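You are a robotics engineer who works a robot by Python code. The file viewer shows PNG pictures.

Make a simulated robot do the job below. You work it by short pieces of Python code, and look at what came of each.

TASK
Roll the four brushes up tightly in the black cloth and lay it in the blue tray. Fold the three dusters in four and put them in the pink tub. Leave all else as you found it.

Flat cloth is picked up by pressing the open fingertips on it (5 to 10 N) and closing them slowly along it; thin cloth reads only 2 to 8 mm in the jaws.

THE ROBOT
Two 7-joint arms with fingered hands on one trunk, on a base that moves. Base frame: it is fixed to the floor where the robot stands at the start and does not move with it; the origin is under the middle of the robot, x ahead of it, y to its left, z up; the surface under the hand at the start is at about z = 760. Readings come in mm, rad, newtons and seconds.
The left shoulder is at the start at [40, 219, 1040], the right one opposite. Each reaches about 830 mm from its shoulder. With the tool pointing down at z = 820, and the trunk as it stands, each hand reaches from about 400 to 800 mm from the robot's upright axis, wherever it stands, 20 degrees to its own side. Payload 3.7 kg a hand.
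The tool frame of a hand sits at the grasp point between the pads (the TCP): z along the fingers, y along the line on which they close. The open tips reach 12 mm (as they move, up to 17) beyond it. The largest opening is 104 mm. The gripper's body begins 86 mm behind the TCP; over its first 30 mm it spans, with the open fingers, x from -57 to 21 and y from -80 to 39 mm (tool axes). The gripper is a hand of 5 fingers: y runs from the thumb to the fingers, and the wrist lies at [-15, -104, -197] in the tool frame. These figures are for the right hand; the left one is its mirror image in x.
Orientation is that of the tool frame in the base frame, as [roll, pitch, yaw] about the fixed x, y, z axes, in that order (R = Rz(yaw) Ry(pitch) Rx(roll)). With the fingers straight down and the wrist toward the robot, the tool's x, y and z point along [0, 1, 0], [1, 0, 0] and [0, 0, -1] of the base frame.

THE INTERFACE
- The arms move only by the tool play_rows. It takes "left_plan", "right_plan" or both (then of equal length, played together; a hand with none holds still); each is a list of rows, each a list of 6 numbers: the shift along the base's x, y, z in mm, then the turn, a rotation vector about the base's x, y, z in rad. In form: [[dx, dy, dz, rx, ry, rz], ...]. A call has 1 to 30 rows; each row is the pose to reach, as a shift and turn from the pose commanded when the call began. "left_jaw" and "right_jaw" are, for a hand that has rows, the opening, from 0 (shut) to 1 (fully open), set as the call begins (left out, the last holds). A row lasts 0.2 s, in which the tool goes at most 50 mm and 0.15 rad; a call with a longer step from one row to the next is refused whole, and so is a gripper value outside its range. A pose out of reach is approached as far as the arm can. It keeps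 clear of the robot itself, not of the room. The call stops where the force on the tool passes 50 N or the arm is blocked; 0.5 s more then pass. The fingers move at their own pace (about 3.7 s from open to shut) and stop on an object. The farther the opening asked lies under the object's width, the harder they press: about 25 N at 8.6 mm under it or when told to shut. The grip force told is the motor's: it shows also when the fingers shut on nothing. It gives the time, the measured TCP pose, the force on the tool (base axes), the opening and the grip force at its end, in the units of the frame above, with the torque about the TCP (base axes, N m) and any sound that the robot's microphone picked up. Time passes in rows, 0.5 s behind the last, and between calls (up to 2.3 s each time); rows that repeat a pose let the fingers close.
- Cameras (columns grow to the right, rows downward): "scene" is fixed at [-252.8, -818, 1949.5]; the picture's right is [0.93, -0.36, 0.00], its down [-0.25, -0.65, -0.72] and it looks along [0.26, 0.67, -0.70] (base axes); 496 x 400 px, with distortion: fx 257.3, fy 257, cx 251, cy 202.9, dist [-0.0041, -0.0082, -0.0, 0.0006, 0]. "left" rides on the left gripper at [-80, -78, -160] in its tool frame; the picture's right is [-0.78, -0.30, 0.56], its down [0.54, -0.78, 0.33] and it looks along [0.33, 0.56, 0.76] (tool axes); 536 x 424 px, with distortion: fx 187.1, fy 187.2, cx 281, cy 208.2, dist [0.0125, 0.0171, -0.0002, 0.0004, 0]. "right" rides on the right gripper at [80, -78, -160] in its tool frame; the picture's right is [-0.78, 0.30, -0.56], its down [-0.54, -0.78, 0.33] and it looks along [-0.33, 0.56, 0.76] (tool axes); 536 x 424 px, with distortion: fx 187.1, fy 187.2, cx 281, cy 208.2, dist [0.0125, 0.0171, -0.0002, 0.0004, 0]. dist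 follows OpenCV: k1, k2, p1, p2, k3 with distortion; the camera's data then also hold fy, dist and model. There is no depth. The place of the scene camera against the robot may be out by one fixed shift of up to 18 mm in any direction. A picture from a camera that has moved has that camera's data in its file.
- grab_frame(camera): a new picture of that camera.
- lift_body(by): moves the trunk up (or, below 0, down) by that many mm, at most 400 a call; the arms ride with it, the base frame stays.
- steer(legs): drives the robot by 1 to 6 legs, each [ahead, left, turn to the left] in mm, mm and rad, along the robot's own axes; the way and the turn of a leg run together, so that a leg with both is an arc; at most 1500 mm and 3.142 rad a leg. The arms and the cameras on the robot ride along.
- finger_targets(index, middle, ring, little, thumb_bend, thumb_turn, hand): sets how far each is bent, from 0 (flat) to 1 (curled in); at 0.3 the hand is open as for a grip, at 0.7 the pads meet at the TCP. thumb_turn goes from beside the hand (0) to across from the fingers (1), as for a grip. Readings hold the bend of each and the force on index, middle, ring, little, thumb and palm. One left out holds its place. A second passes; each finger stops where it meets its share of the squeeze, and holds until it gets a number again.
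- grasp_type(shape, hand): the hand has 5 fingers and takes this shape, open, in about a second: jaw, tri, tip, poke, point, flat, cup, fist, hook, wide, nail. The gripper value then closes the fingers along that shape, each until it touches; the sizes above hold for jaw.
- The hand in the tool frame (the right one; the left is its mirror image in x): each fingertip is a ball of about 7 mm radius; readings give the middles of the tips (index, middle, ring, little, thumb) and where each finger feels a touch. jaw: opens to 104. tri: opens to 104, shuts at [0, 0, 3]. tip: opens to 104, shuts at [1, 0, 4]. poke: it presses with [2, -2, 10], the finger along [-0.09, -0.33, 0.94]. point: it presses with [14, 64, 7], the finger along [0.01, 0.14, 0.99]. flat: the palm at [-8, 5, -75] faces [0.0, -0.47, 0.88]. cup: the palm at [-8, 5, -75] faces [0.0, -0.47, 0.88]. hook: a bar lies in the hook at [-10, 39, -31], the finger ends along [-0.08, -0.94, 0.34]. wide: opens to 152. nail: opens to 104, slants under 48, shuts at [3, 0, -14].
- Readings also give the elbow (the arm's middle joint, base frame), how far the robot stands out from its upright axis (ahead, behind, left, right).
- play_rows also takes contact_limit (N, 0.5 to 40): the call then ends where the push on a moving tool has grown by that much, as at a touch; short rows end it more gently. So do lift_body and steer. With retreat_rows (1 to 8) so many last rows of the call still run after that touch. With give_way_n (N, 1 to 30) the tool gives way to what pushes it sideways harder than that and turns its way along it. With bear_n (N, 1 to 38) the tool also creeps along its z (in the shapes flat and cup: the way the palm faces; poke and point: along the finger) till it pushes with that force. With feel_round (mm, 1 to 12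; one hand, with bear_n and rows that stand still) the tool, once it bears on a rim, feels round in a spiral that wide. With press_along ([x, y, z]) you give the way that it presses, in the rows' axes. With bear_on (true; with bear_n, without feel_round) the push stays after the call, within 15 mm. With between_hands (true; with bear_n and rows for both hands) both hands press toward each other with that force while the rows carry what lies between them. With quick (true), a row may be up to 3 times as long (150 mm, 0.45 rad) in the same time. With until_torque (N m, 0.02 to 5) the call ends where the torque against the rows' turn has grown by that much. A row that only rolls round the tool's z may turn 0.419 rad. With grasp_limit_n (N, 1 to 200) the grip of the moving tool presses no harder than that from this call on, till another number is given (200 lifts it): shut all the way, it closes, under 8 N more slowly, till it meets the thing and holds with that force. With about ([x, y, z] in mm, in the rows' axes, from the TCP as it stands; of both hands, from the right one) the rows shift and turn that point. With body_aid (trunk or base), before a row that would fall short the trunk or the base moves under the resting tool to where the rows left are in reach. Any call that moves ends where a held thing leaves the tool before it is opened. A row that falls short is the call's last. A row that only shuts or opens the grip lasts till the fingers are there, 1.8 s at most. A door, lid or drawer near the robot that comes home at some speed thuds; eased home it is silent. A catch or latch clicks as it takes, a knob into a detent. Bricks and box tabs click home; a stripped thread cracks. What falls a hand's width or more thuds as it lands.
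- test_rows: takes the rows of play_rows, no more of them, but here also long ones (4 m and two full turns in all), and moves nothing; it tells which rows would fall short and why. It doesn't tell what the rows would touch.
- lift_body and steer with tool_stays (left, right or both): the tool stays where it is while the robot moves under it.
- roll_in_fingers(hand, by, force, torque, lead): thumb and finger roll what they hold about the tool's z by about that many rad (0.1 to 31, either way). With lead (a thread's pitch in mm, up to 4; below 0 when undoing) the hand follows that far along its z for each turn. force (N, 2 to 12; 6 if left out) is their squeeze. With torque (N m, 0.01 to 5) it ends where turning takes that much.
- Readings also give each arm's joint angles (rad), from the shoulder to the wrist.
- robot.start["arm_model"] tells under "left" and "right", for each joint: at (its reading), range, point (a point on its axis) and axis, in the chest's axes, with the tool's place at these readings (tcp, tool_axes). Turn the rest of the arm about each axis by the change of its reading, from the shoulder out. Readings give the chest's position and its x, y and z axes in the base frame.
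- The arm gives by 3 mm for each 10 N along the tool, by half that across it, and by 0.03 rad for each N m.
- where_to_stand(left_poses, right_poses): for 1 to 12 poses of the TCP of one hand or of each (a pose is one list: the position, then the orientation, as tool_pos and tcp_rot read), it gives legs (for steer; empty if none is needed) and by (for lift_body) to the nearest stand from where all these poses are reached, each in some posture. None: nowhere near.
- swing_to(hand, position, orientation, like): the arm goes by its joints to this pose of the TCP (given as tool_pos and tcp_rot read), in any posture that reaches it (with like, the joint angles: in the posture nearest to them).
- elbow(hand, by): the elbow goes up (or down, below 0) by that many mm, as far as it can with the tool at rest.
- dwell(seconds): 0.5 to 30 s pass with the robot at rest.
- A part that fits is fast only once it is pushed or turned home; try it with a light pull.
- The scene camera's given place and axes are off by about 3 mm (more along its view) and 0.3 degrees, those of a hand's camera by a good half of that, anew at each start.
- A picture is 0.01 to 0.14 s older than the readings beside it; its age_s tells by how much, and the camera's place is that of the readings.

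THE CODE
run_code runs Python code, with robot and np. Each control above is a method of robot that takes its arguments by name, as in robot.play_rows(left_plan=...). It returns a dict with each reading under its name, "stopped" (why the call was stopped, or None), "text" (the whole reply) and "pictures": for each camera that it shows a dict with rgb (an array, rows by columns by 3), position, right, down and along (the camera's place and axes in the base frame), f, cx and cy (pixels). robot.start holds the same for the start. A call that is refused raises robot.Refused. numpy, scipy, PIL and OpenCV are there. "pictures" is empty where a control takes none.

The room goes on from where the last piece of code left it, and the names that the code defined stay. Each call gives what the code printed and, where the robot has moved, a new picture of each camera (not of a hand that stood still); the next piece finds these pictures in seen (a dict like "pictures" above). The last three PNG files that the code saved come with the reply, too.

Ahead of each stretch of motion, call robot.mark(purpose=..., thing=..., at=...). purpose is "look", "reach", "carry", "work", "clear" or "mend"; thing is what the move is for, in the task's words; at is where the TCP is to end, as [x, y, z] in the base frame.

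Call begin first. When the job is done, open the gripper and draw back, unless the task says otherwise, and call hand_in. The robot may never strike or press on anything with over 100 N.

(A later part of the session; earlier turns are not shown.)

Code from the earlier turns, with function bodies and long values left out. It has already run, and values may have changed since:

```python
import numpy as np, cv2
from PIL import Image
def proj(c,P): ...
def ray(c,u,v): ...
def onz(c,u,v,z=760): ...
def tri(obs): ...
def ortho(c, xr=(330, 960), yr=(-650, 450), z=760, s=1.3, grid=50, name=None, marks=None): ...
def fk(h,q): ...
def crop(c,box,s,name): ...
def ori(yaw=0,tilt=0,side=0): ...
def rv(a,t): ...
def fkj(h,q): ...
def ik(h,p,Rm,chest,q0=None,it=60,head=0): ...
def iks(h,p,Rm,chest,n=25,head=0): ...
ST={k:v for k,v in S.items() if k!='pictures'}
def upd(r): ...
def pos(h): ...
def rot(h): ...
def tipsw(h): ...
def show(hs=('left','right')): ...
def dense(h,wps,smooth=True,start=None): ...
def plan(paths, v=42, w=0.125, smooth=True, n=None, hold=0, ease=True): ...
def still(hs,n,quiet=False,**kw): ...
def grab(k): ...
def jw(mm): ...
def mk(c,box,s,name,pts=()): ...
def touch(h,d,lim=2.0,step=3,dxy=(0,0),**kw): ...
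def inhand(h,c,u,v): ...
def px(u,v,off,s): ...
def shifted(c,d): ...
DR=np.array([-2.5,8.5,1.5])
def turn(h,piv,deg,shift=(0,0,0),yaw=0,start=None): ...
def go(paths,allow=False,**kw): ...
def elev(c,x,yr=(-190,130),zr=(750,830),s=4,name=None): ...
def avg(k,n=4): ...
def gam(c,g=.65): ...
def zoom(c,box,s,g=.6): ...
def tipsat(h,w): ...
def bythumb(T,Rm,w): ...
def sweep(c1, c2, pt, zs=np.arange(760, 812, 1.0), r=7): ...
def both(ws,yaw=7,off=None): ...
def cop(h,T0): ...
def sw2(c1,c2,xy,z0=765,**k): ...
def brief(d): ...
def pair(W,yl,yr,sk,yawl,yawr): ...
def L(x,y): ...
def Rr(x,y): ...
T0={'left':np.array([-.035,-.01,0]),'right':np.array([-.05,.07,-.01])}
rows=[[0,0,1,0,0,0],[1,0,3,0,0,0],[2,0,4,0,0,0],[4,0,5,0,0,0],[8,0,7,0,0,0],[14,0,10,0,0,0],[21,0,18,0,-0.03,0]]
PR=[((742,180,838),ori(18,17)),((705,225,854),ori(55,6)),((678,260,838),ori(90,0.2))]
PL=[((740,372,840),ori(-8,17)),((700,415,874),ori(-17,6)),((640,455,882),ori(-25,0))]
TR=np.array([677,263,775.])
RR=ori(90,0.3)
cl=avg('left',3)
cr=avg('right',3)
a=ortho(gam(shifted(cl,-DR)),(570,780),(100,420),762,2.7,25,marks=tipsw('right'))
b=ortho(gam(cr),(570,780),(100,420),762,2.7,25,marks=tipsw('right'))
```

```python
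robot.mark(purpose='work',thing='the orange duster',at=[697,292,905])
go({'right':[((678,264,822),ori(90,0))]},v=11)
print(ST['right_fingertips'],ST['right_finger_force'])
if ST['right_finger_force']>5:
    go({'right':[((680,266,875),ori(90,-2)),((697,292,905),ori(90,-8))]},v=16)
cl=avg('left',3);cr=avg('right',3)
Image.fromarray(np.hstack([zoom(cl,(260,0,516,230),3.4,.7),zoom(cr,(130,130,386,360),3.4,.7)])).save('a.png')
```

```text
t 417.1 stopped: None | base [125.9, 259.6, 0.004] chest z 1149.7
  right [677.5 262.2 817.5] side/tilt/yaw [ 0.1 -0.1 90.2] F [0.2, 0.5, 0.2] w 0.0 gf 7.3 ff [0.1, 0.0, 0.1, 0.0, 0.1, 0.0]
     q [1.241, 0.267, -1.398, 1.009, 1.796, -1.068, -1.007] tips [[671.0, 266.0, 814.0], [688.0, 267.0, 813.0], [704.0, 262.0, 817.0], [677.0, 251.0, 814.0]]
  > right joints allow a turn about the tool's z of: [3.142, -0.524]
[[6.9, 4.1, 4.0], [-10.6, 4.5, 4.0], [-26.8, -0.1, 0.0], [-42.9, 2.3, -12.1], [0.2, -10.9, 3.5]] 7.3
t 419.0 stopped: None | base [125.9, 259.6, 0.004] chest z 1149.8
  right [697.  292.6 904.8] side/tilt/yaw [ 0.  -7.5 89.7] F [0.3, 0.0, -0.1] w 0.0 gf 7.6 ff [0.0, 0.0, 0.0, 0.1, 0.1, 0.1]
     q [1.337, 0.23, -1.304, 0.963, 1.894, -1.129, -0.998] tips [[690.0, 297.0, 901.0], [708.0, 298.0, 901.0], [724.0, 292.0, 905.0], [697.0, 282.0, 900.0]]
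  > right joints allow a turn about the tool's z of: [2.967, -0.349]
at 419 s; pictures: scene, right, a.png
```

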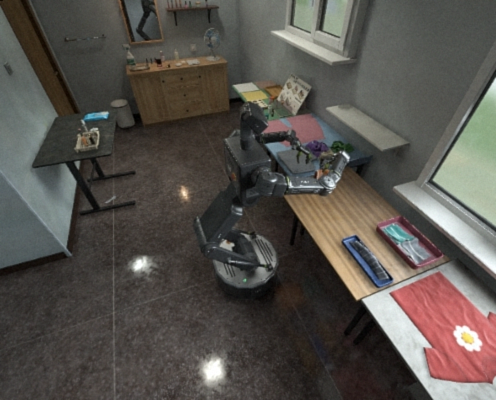

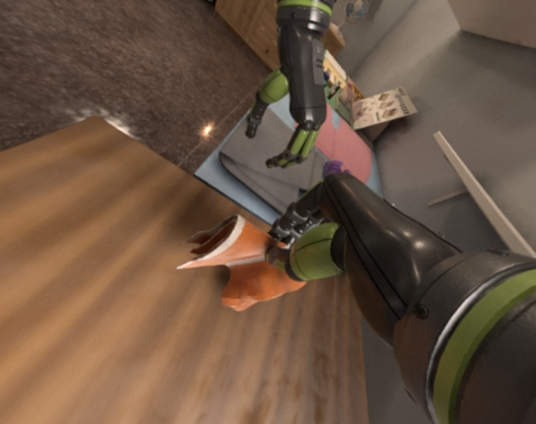

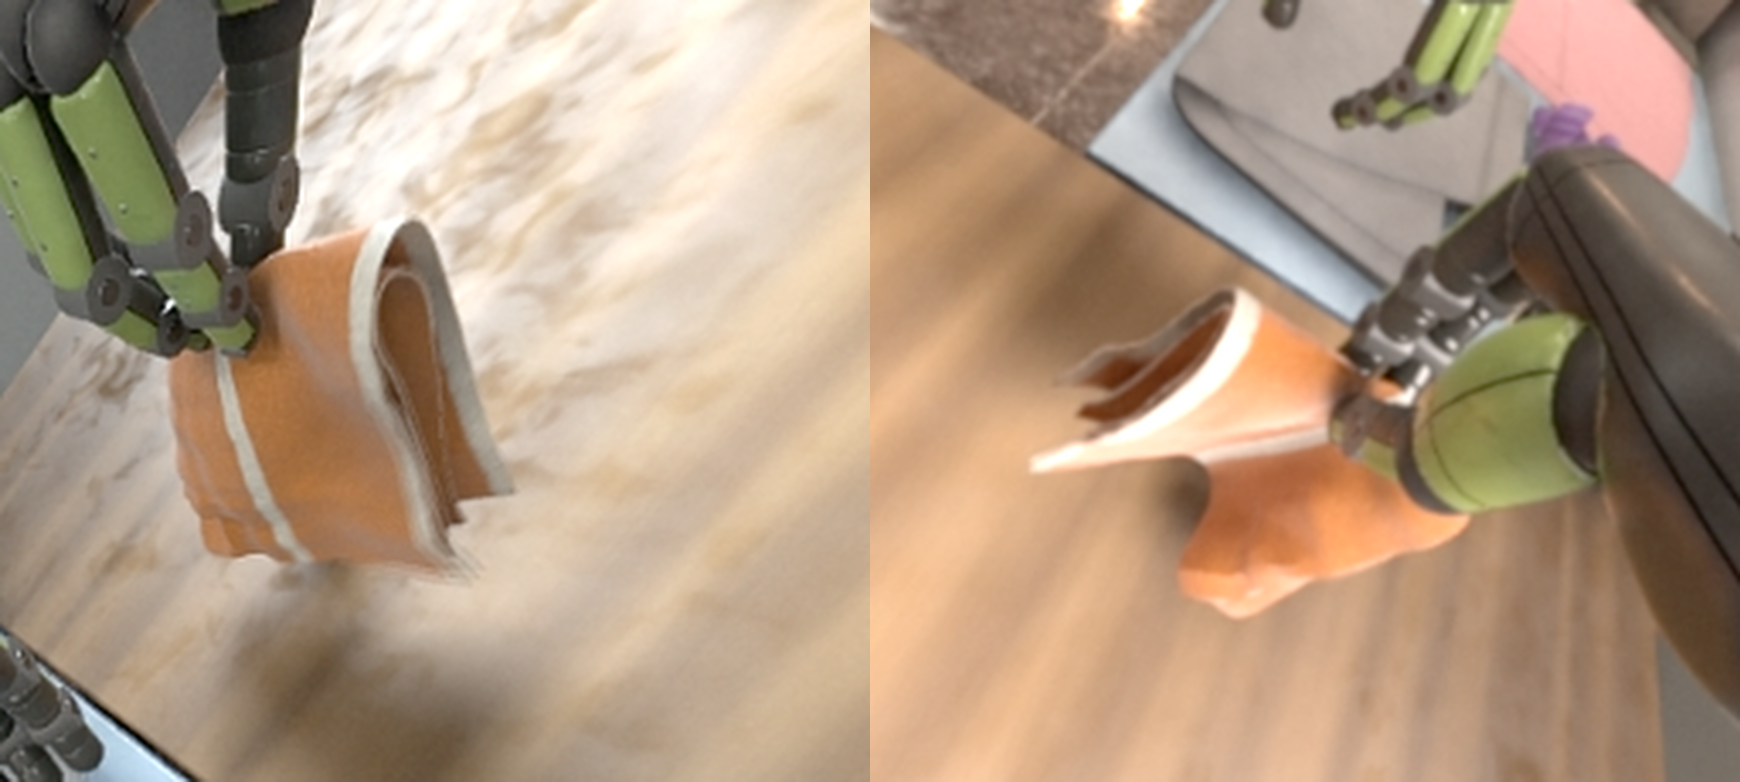

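```python
robot.mark(purpose='carry',thing='the orange duster',at=[886,-300,803])
r=upd(robot.steer(legs=[[182,-386,0]]));show()
cl=avg('left',3);cr=avg('right',3)
a=ortho(gam(shifted(cl,-DR)),(740,1020),(-500,-60),810,2,25);b=ortho(gam(cr),(740,1020),(-500,-60),810,2,25)
Image.fromarray(np.hstack([a,b])).save('c.png')
```

```text
t 422.5 stopped: None | base [304.7, -118.4, 0.005] chest z 1150.0
  left [822.   73.  881.4] side/tilt/yaw [ -0.1  -0.2 -24.9] F [-0.3, 0.5, 0.4] w 39.0 gf 0.1 ff [0.1, 0.0, 0.1, 0.0, 0.1, 0.1]
     q [0.775, 0.796, -0.738, 1.885, 0.892, -1.281, 0.344] tips [[843.0, 56.0, 878.0], [851.0, 72.0, 878.0], [858.0, 85.0, 882.0], [796.0, 85.0, 878.0]]
  right [878.2 -89.6 904.5] side/tilt/yaw [ 0.2 -7.9 89.5] F [0.2, 0.1, -0.3] w 0.0 gf 7.0 ff [0.0, 0.1, 0.0, 0.0, 0.0, 0.1]
     q [1.333, 0.23, -1.299, 0.962, 1.897, -1.131, -1.004] tips [[871.0, -85.0, 901.0], [889.0, -85.0, 901.0], [905.0, -90.0, 904.0], [878.0, -100.0, 900.0]]
at 423 s; pictures: scene, right, left, c.png
```

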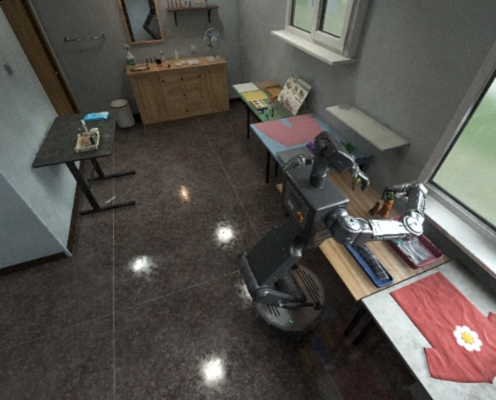

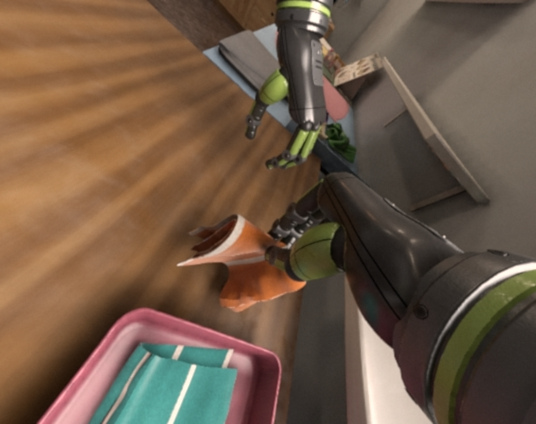

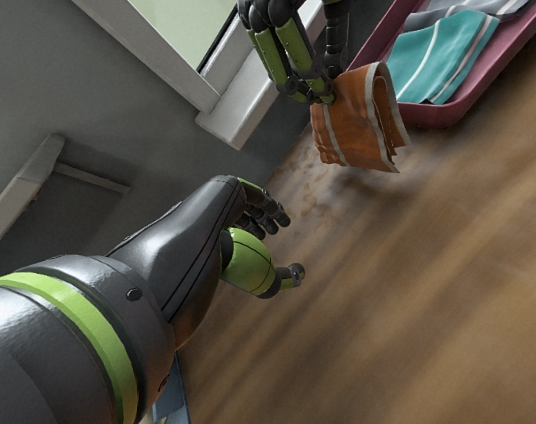

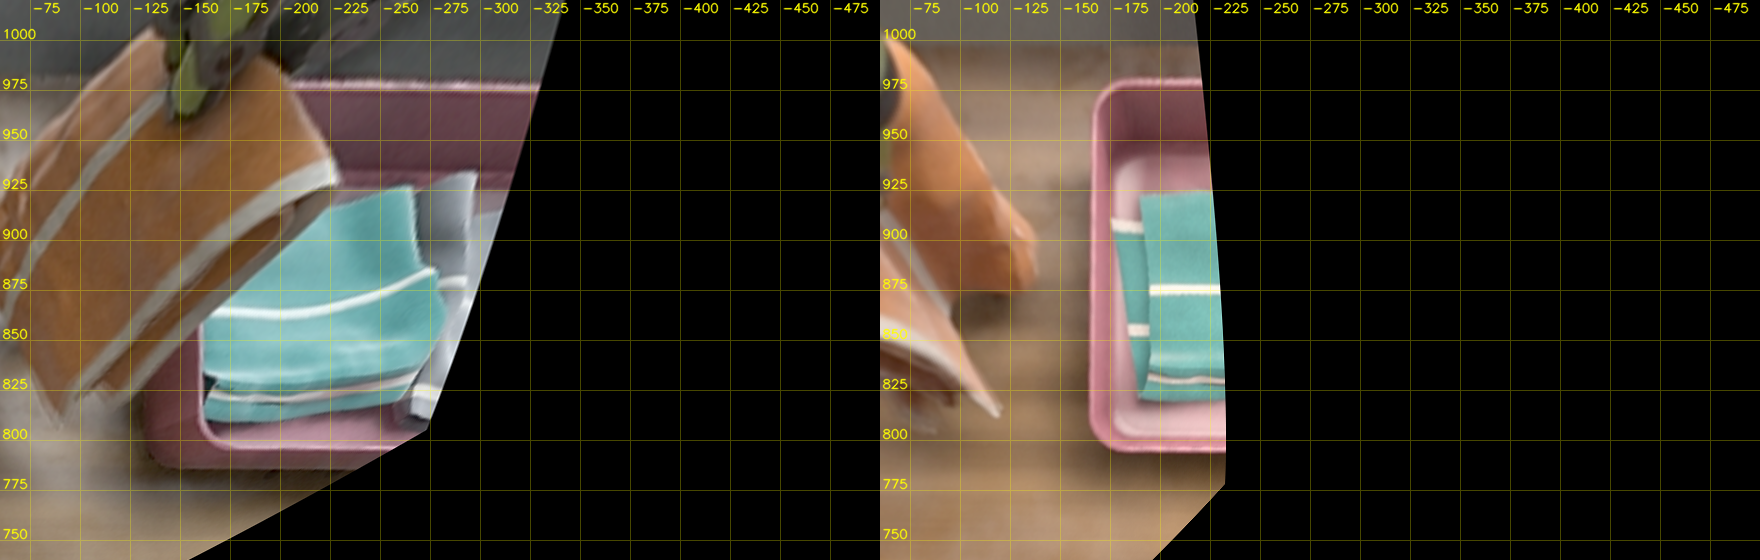

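```python
G=[(885,-120,899,-8),(887,-155,890,-9),(887,-192,875,-11),(887,-229,852,-13),(887,-265,825,-15),(887,-298,802,-17)]
PR=[((x,y,z),ori(90,t)) for x,y,z,t in G]
go({'right':PR},v=13,test=True)
ch=np.array(ST['chest position']);e=ik('right',PR[-1][0],PR[-1][1],ch,ST['right_joint angles']);print(e)
```

```text
20 rows every row is in reach
right fingertips at the last pose, as now bent (base frame): [[880.0, -292.0, 799.0], [897.0, -292.0, 799.0], [913.0, -297.0, 802.0], [929.0, -299.0, 814.0], [886.0, -307.0, 796.0]]
(np.float64(1.6471158886889636e-13), array([ 1.03,  0.38, -0.7 ,  0.56,  1.73, -1.49, -1.66]), array([ 612.81, -443.96, 1009.51]), 0.5144178847739012)
at 424 s; pictures: scene
```

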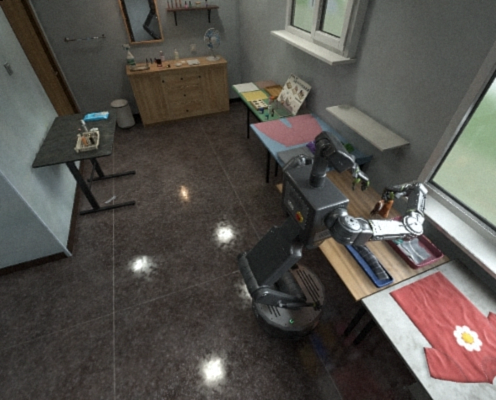

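```python
go({'right':PR},v=13)
cl=avg('left',3);cr=avg('right',3)
Image.fromarray(np.hstack([zoom(cl,(300,0,500,190),4.2,.7),zoom(cr,(150,130,350,320),4.2,.7)])).save('a.png')
ortho(gam(cr),(760,1010),(-420,-120),778,3,25,'c.png')
```

```text
t 429.1 stopped: None | base [304.7, -118.5, 0.005] chest z 1150.3
  right [ 886.4 -298.1  802. ] side/tilt/yaw [ -0.1 -16.7  90. ] F [0.1, 0.5, 0.0] w 0.0 gf 7.0 ff [0.0, 0.1, 0.0, 0.0, 0.1, 0.1]
     q [1.107, 0.454, -1.082, 0.602, 2.072, -1.382, -1.679] tips [[880.0, -293.0, 799.0], [897.0, -293.0, 799.0], [913.0, -298.0, 802.0], [886.0, -308.0, 796.0]]
  > right joints allow a turn about the tool's z of: [0.873, 0.0]
at 429 s; pictures: scene, right, a.png, c.png
```

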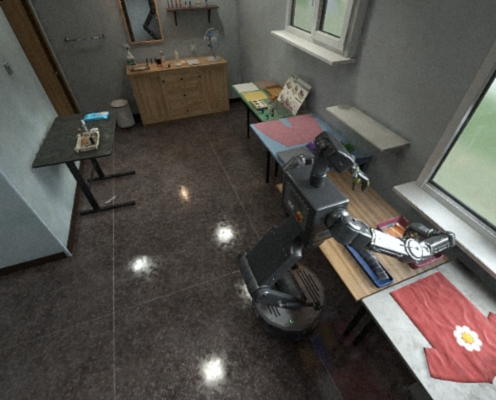

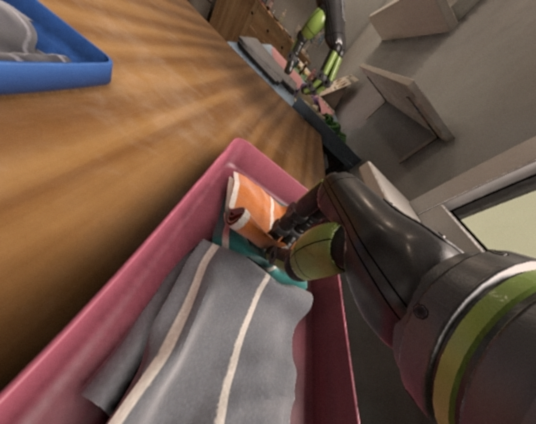

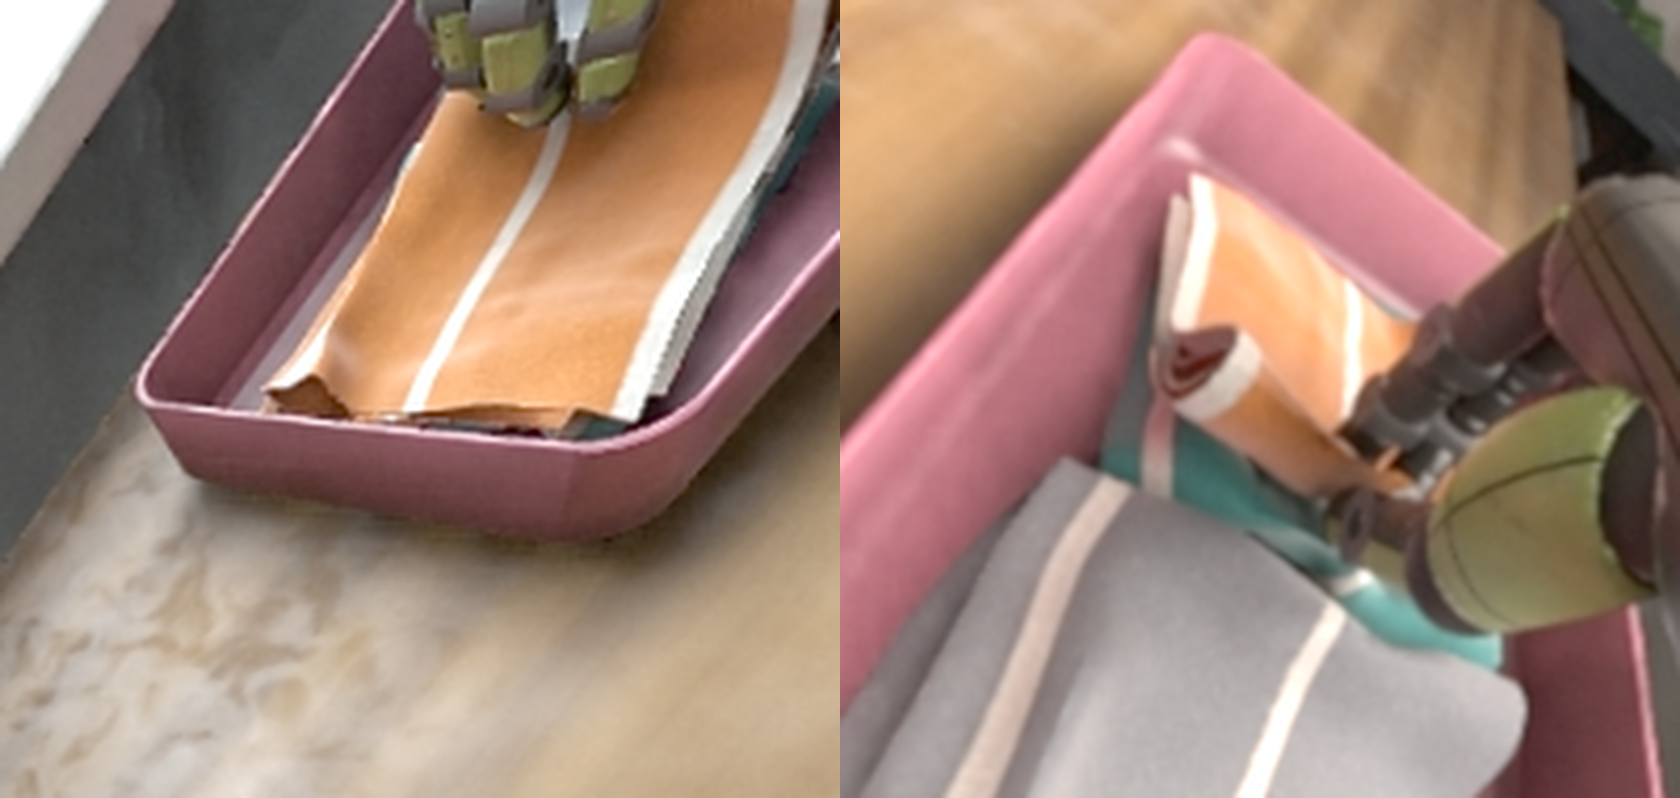

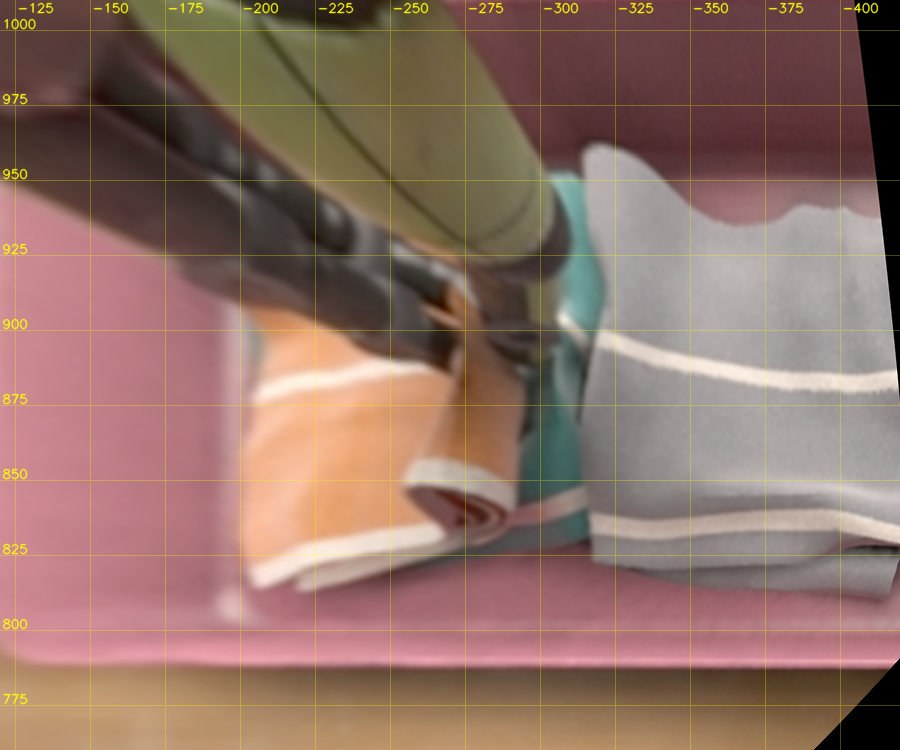

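```python
robot.mark(purpose='clear',thing='the orange duster',at=[880,-315,872])
rows=[[0,-1,1,0,0,0],[0,-2,2,0,0,0],[0,-4,4,0,0,0],[0,-7,7,0,0,0],[0,-12,12,0,0,0],[0,-17,21,-.02,0,0],[0,-20,35,-.06,0,0],[-2,-20,53,-.13,0,0],[-5,-17,70,-.2,0,0]]
print(robot.test_rows(right_plan=rows)['text'])
r=upd(robot.play_rows(right_plan=rows,right_jaw=jw(22)));show(('right',))
cl=avg('left',3);cr2=avg('right',3)
Image.fromarray(np.hstack([zoom(cl,(300,0,500,190),4.2,.7),zoom(cr2,(150,140,350,330),4.2,.7)])).save('a.png')
ortho(gam(cr2),(760,1010),(-420,-120),778,3,25,'c.png')
```

```text
every row is in reach
right fingertips at the last pose, as now bent (base frame): [[875.0, -310.0, 868.0], [892.0, -310.0, 868.0], [908.0, -314.0, 872.0], [924.0, -314.0, 884.0], [881.0, -325.0, 868.0]]
t 431.4 stopped: None | base [304.7, -118.5, 0.005] chest z 1149.9
  right [ 881.5 -315.2  872.2] side/tilt/yaw [ 0.  -5.5 89.9] F [0.3, 0.1, -0.2] w 22.6 gf 0.0 ff [0.0, 0.0, 0.1, 0.0, 0.1, 0.0]
     q [1.248, 0.597, -1.199, 0.93, 1.97, -1.365, -1.367] tips [[876.0, -297.0, 870.0], [893.0, -296.0, 870.0], [909.0, -296.0, 873.0], [881.0, -334.0, 868.0]]
  > right joints allow a turn about the tool's z of: [3.84, -0.524]
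at 431 s; pictures: scene, right, a.png, c.png
```

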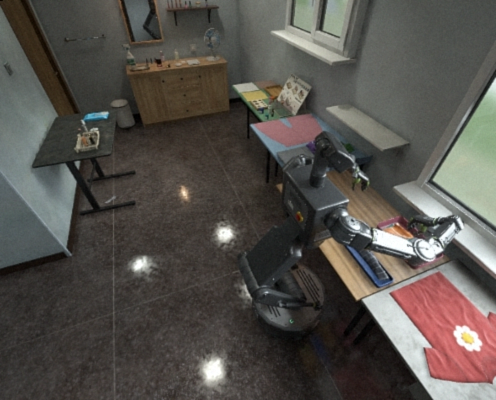

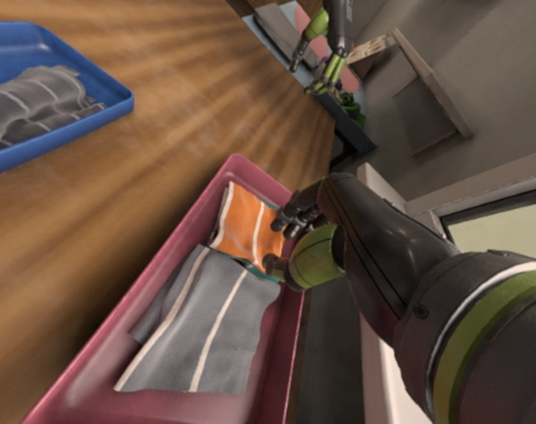

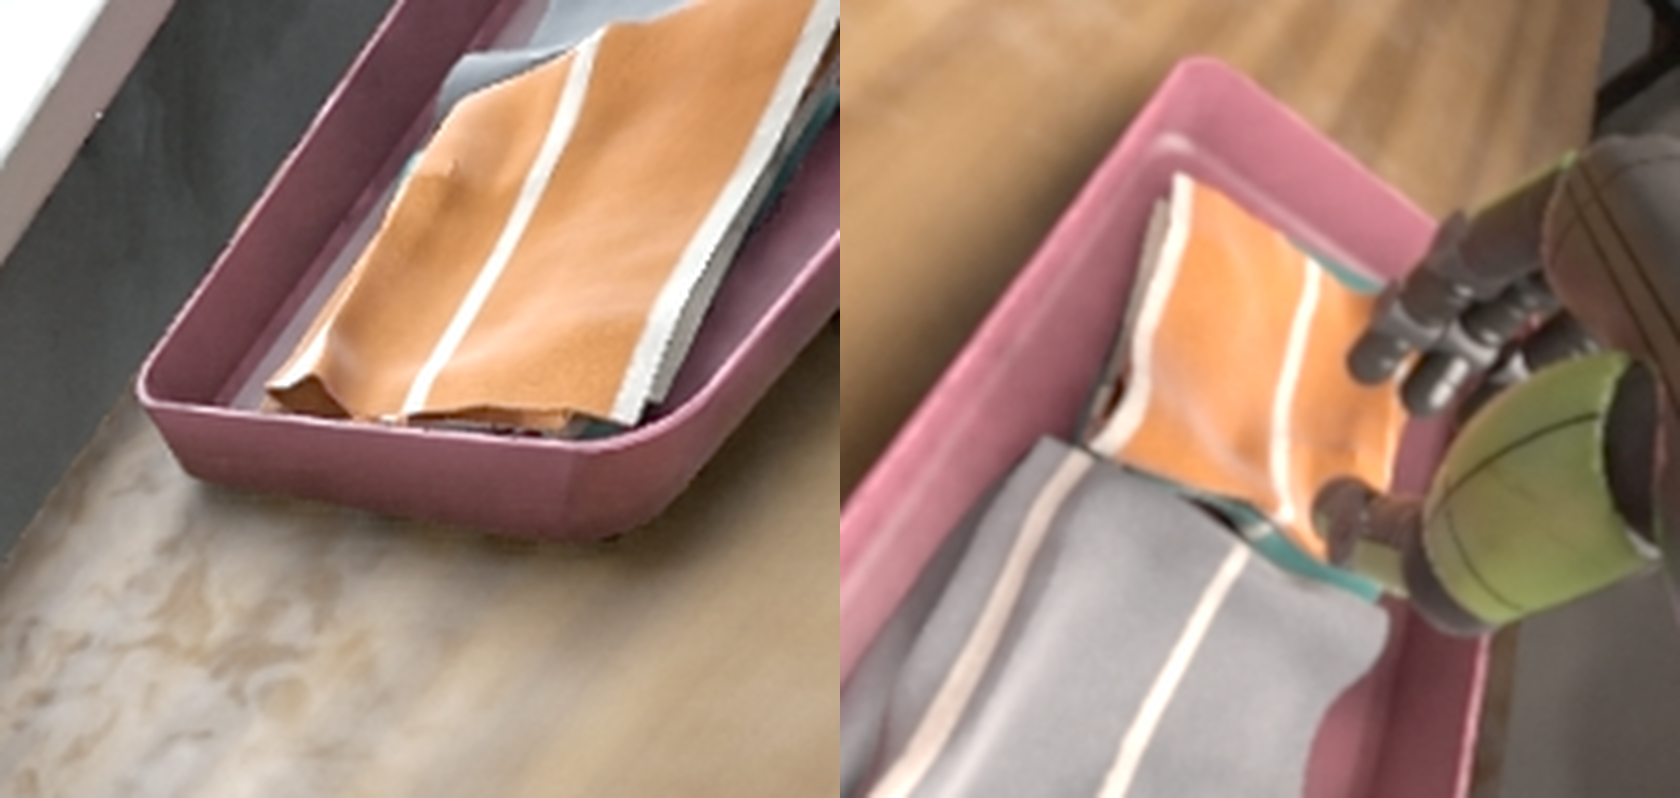

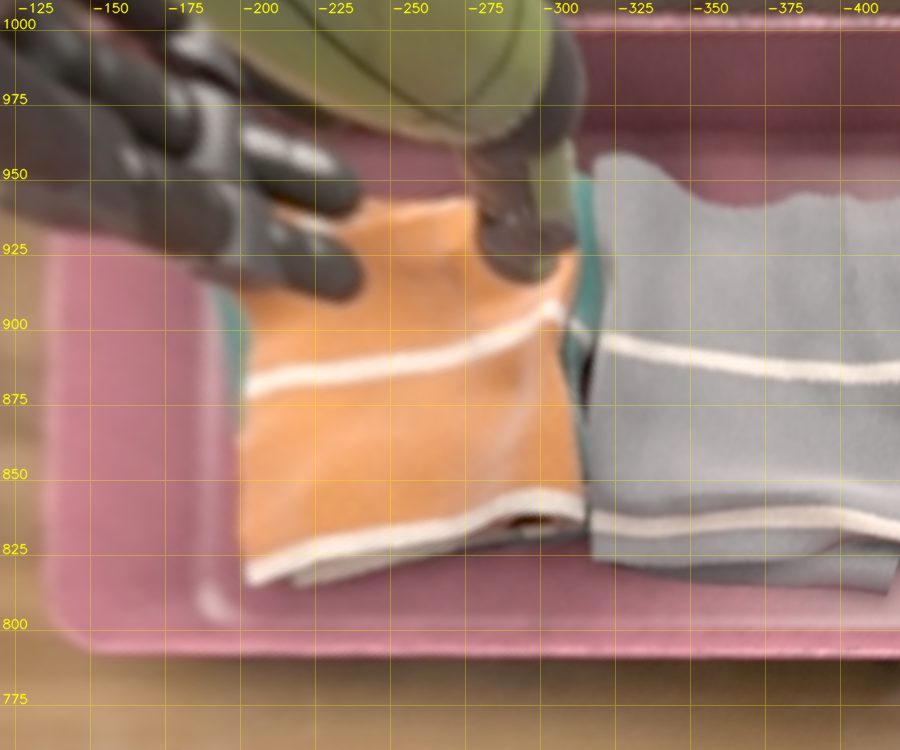

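```python
cls=shifted(cl,-DR)
def L(x,y): return (cls,300+x/4.2-.5,y/4.2-.5)
def Rr(x,y): return (cr2,150+(x-840)/4.2-.5,140+y/4.2-.5)
print('stripe top',tri([L(588,37),Rr(1288,513)]))
print('stripe end',tri([L(412,412),Rr(1315,262)]))
print('hem corner',tri([L(625,420),Rr(1180,175)]))
print('far crease end',tri([L(462,100),Rr(1330,560)]))
print('rim corner',tri([L(600,445),Rr(1200,58)]))
Image.fromarray(zoom(cl,(300,0,536,150),7,.7)).save('a.png')
cs=avg('scene',5);mk(gam(cs),(330,190,470,300),9,'b.png')
Image.fromarray(zoom(cr2,(0,0,200,190),6,.6)).save('c.png')
```

```text
stripe top (array([ 901.05, -310.97,  797.45]), [2.000490514861597, 2.0004905148612546])
stripe end (array([ 883.73, -197.3 ,  773.55]), [1.2710910919497302, 1.2710910919498135])
hem corner (array([ 819.15, -199.3 ,  774.11]), [2.4261570097635174, 2.426157009763504])
far crease end (array([ 933.74, -310.88,  784.72]), [7.978899092211581, 7.978899092211795])
rim corner (array([ 804.75, -167.18,  803.14]), [6.686798249453282, 6.686798249453257])
at 431 s; pictures: a.png, b.png, c.png
```

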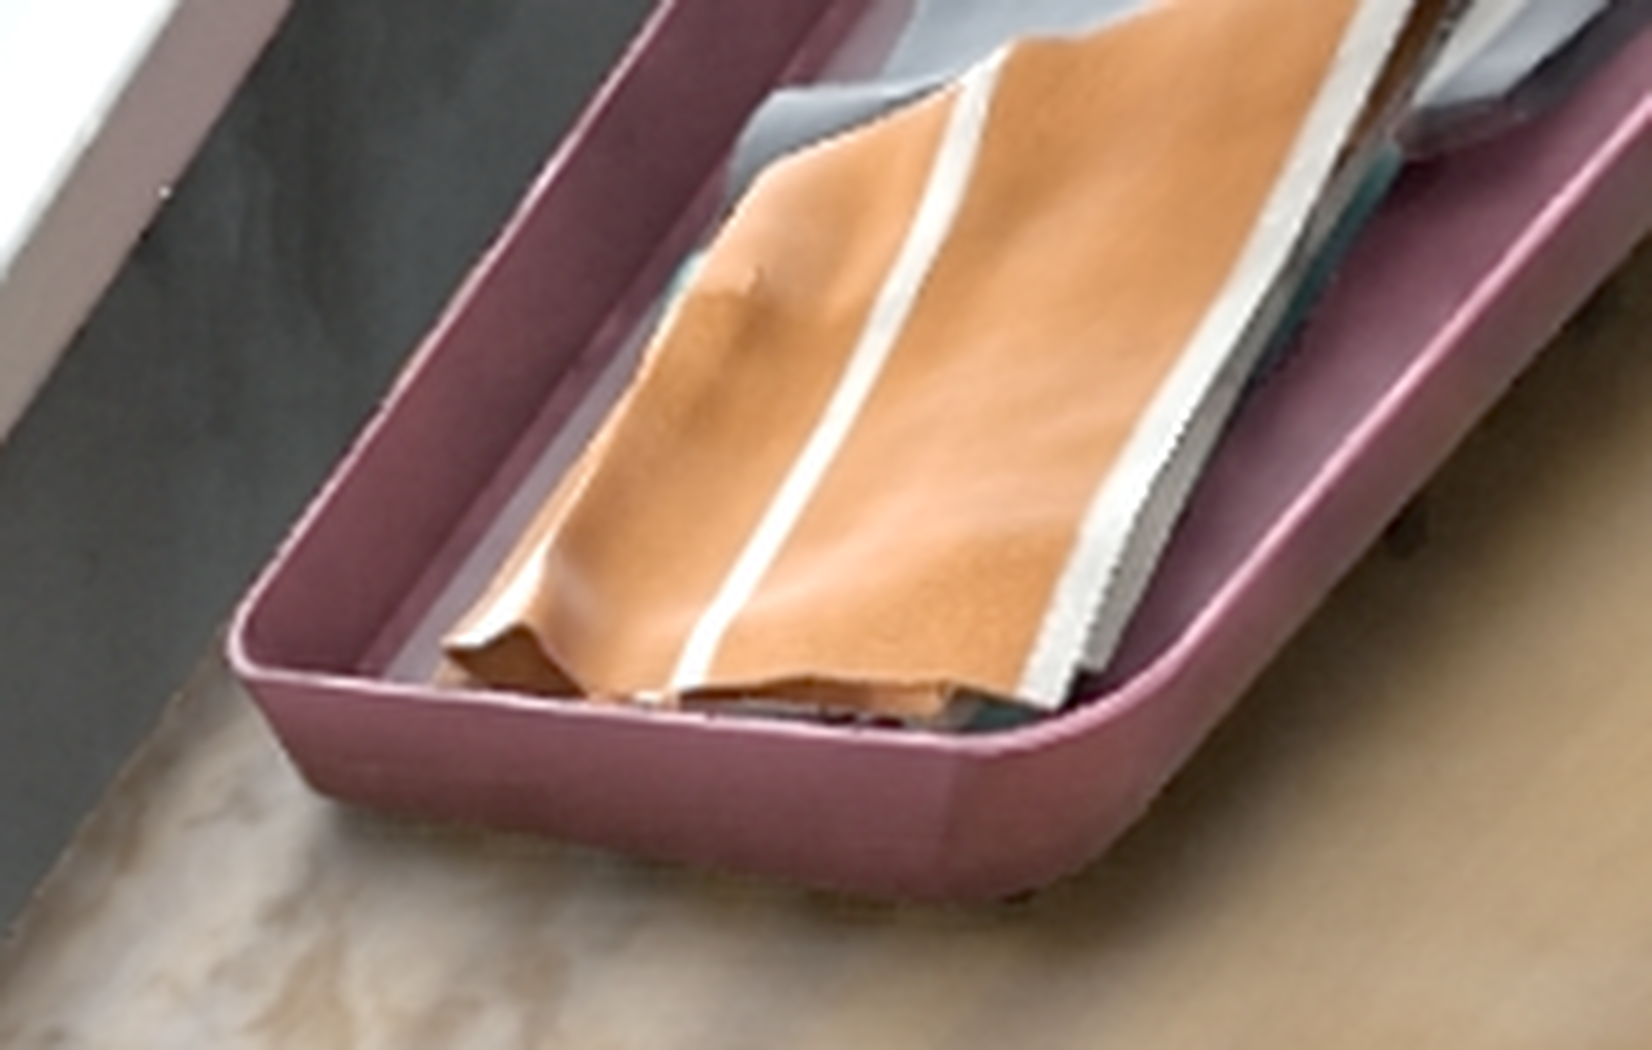

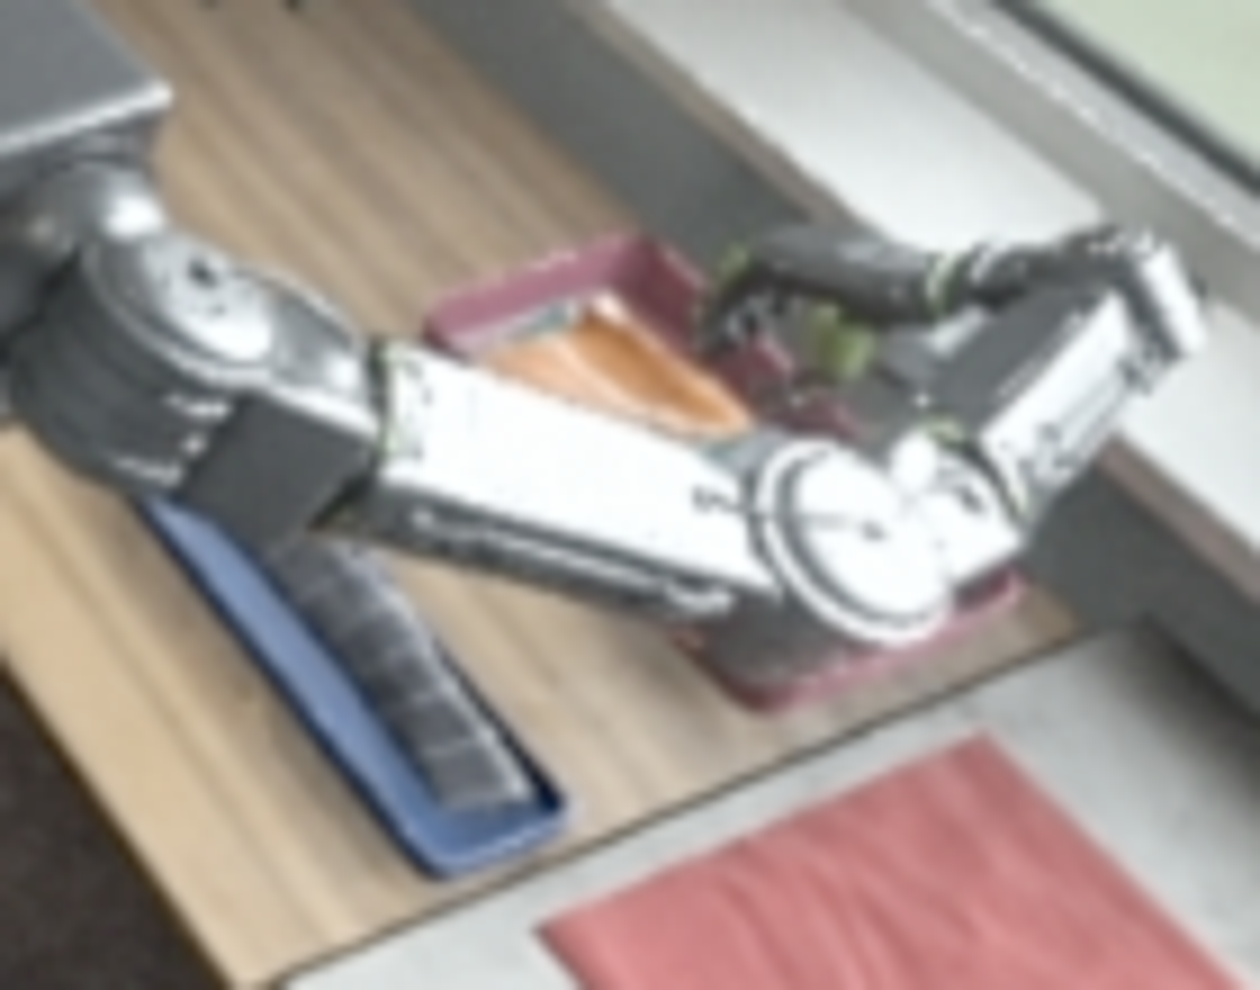

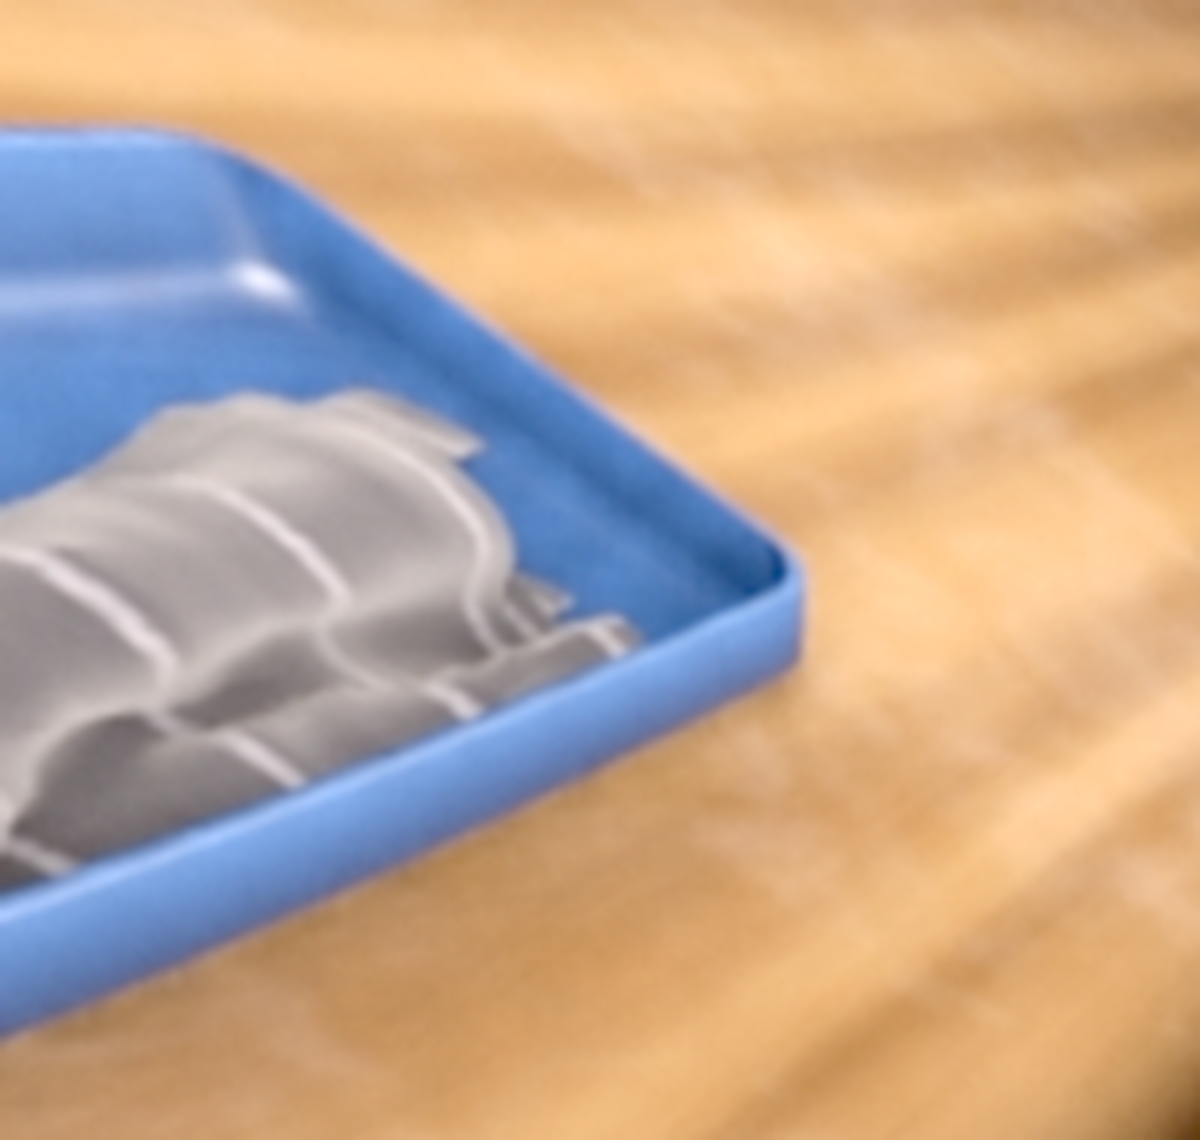

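```python
robot.mark(purpose='clear',thing='the pink tub and the blue tray',at=[690,-400,915])
PR=[((800,-350,900),ori(55,2)),((690,-420,915),ori(15,6))]
PL=[((770,60,900),ori(-22,0)),((700,20,915),ori(-18,0))]
go({'right':PR,'left':PL},test=True)
```

```text
13 rows every row is in reach
left fingertips at the last pose, as now bent (base frame): [[724.0, 6.0, 911.0], [729.0, 23.0, 911.0], [735.0, 37.0, 915.0], [741.0, 51.0, 927.0], [673.0, 29.0, 912.0]]
right fingertips at the last pose, as now bent (base frame): [[705.0, -409.0, 909.0], [711.0, -425.0, 909.0], [716.0, -441.0, 913.0], [722.0, -455.0, 925.0], [671.0, -424.0, 914.0]]
at 431 s; pictures: scene
```

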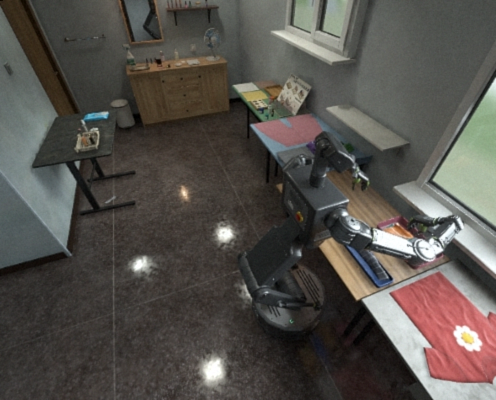

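```python
def fake(h,p,Rm,c):
    s=1 if h=='right' else -1
    d=dict(c);R1=rot(h)
    d['position']=np.array(p)+Rm@(R1.T@(np.array(c['position'])-pos(h)))
    for k in ('right','down','along'): d[k]=Rm@(R1.T@np.array(c[k]))
    return d
pts=np.array([[620,-195,780],[620,-460,780],[560,-180,780],[560,-480,780],[885,-250,780],[885,-390,780]])
for p,Rm in [((690,-420,915),ori(15,6)),((680,-470,915),ori(15,10)),((690,-480,905),ori(30,10)),((660,-450,915),ori(20,5))]:
    print('R',p,proj(fake('right',p,Rm,cr2),pts).round(0).tolist())
for p,Rm in [((700,20,915),ori(-18,0)),((690,-60,915),ori(-40,5)),((680,-40,900),ori(-60,5))]:
    print('L',p,proj(fake('left',p,Rm,cl),pts).round(0).tolist())
```

```text
R (690, -420, 915) [[46.0, 163.0], [221.0, 307.0], [-78.0, 182.0], [198.0, 362.0], [240.0, 118.0], [286.0, 172.0]]
R (680, -470, 915) [[16.0, 115.0], [204.0, 272.0], [-125.0, 119.0], [179.0, 320.0], [230.0, 85.0], [278.0, 145.0]]
R (690, -480, 905) [[69.0, 75.0], [189.0, 261.0], [-40.0, 54.0], [148.0, 305.0], [264.0, 95.0], [296.0, 158.0]]
R (660, -450, 915) [[74.0, 123.0], [218.0, 276.0], [-27.0, 124.0], [192.0, 324.0], [250.0, 108.0], [290.0, 162.0]]
L (700, 20, 915) [[525.0, 176.0], [-10000.0, -10000.0], [625.0, 221.0], [-10000.0, -10000.0], [362.0, 92.0], [421.0, 21.0]]
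L (690, -60, 915) [[409.0, 183.0], [484.0, 4.0], [464.0, 204.0], [584.0, -50.0], [280.0, 139.0], [303.0, 83.0]]
L (680, -40, 900) [[366.0, 153.0], [365.0, 26.0], [414.0, 153.0], [405.0, -7.0], [245.0, 157.0], [253.0, 109.0]]
at 431 s; pictures: none, as the robot has not moved
```

```python
robot.mark(purpose='clear',thing='the pink tub and the blue tray',at=[670,-430,915])
PR=[((790,-360,900),ori(58,1)),((670,-430,915),ori(24,4))]
PL=[((760,30,900),ori(-34,1)),((680,-20,910),ori(-45,3))]
go({'right':PR,'left':PL},test=True)
go({'right':PR,'left':PL},right_jaw=1,left_jaw=1,n=13)
cr=avg('right',4);cl=avg('left',4)
a=ortho(gam(cr,.5),(520,690),(-500,-150),780,4,25);b=ortho(gam(shifted(cl,-DR),.45),(520,690),(-500,-150),780,4,25)
Image.fromarray(np.vstack([a,b])).save('c.png')
Image.fromarray(np.hstack([cv2.resize(gam(c,.6)['rgb'],None,fx=1.65,fy=1.65,interpolation=cv2.INTER_CUBIC) for c in (cl,cr)])).save('a.png')
cs=avg('scene',5);mk(gam(cs),(330,190,470,300),9,'b.png')
```

```text
11 rows every row is in reach
left fingertips at the last pose, as now bent (base frame): [[695.0, -43.0, 904.0], [707.0, -31.0, 905.0], [719.0, -20.0, 908.0], [731.0, -11.0, 920.0], [660.0, 0.0, 908.0]]
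right fingertips at the last pose, as now bent (base frame): [[684.0, -417.0, 910.0], [692.0, -432.0, 910.0], [699.0, -447.0, 914.0], [706.0, -460.0, 925.0], [652.0, -437.0, 913.0]]
t 435.2 stopped: None | base [304.7, -118.5, 0.005] chest z 1149.6
  right [ 670.1 -429.3  915.2] side/tilt/yaw [ 0.   3.9 23.9] F [0.3, 0.5, 0.2] w 97.3 gf 0.1 ff [0.0, 0.0, 0.0, 0.1, 0.0, 0.0]
     q [1.162, 1.59, -1.286, 2.309, 1.283, -0.929, 0.387] tips [[719.0, -401.0, 908.0], [728.0, -416.0, 907.0], [736.0, -430.0, 912.0], [617.0, -453.0, 918.0]]
  left [680.  -21.4 910.8] side/tilt/yaw [  0.1   3.  -45.2] F [0.3, -0.2, 0.3] w 102.2 gf 0.1 ff [0.1, 0.0, 0.1, 0.1, 0.0, 0.0]
     q [0.785, 0.75, -0.819, 2.314, 0.974, -1.499, 0.429] tips [[717.0, -67.0, 905.0], [729.0, -55.0, 904.0], [740.0, -44.0, 907.0], [638.0, 21.0, 912.0]]
  > left joints allow a turn about the tool's z of: [3.665, -2.094]
  > right joints allow a turn about the tool's z of: [2.269, -3.491]
at 437 s; pictures: scene, right, left, c.png, a.png, b.png
```

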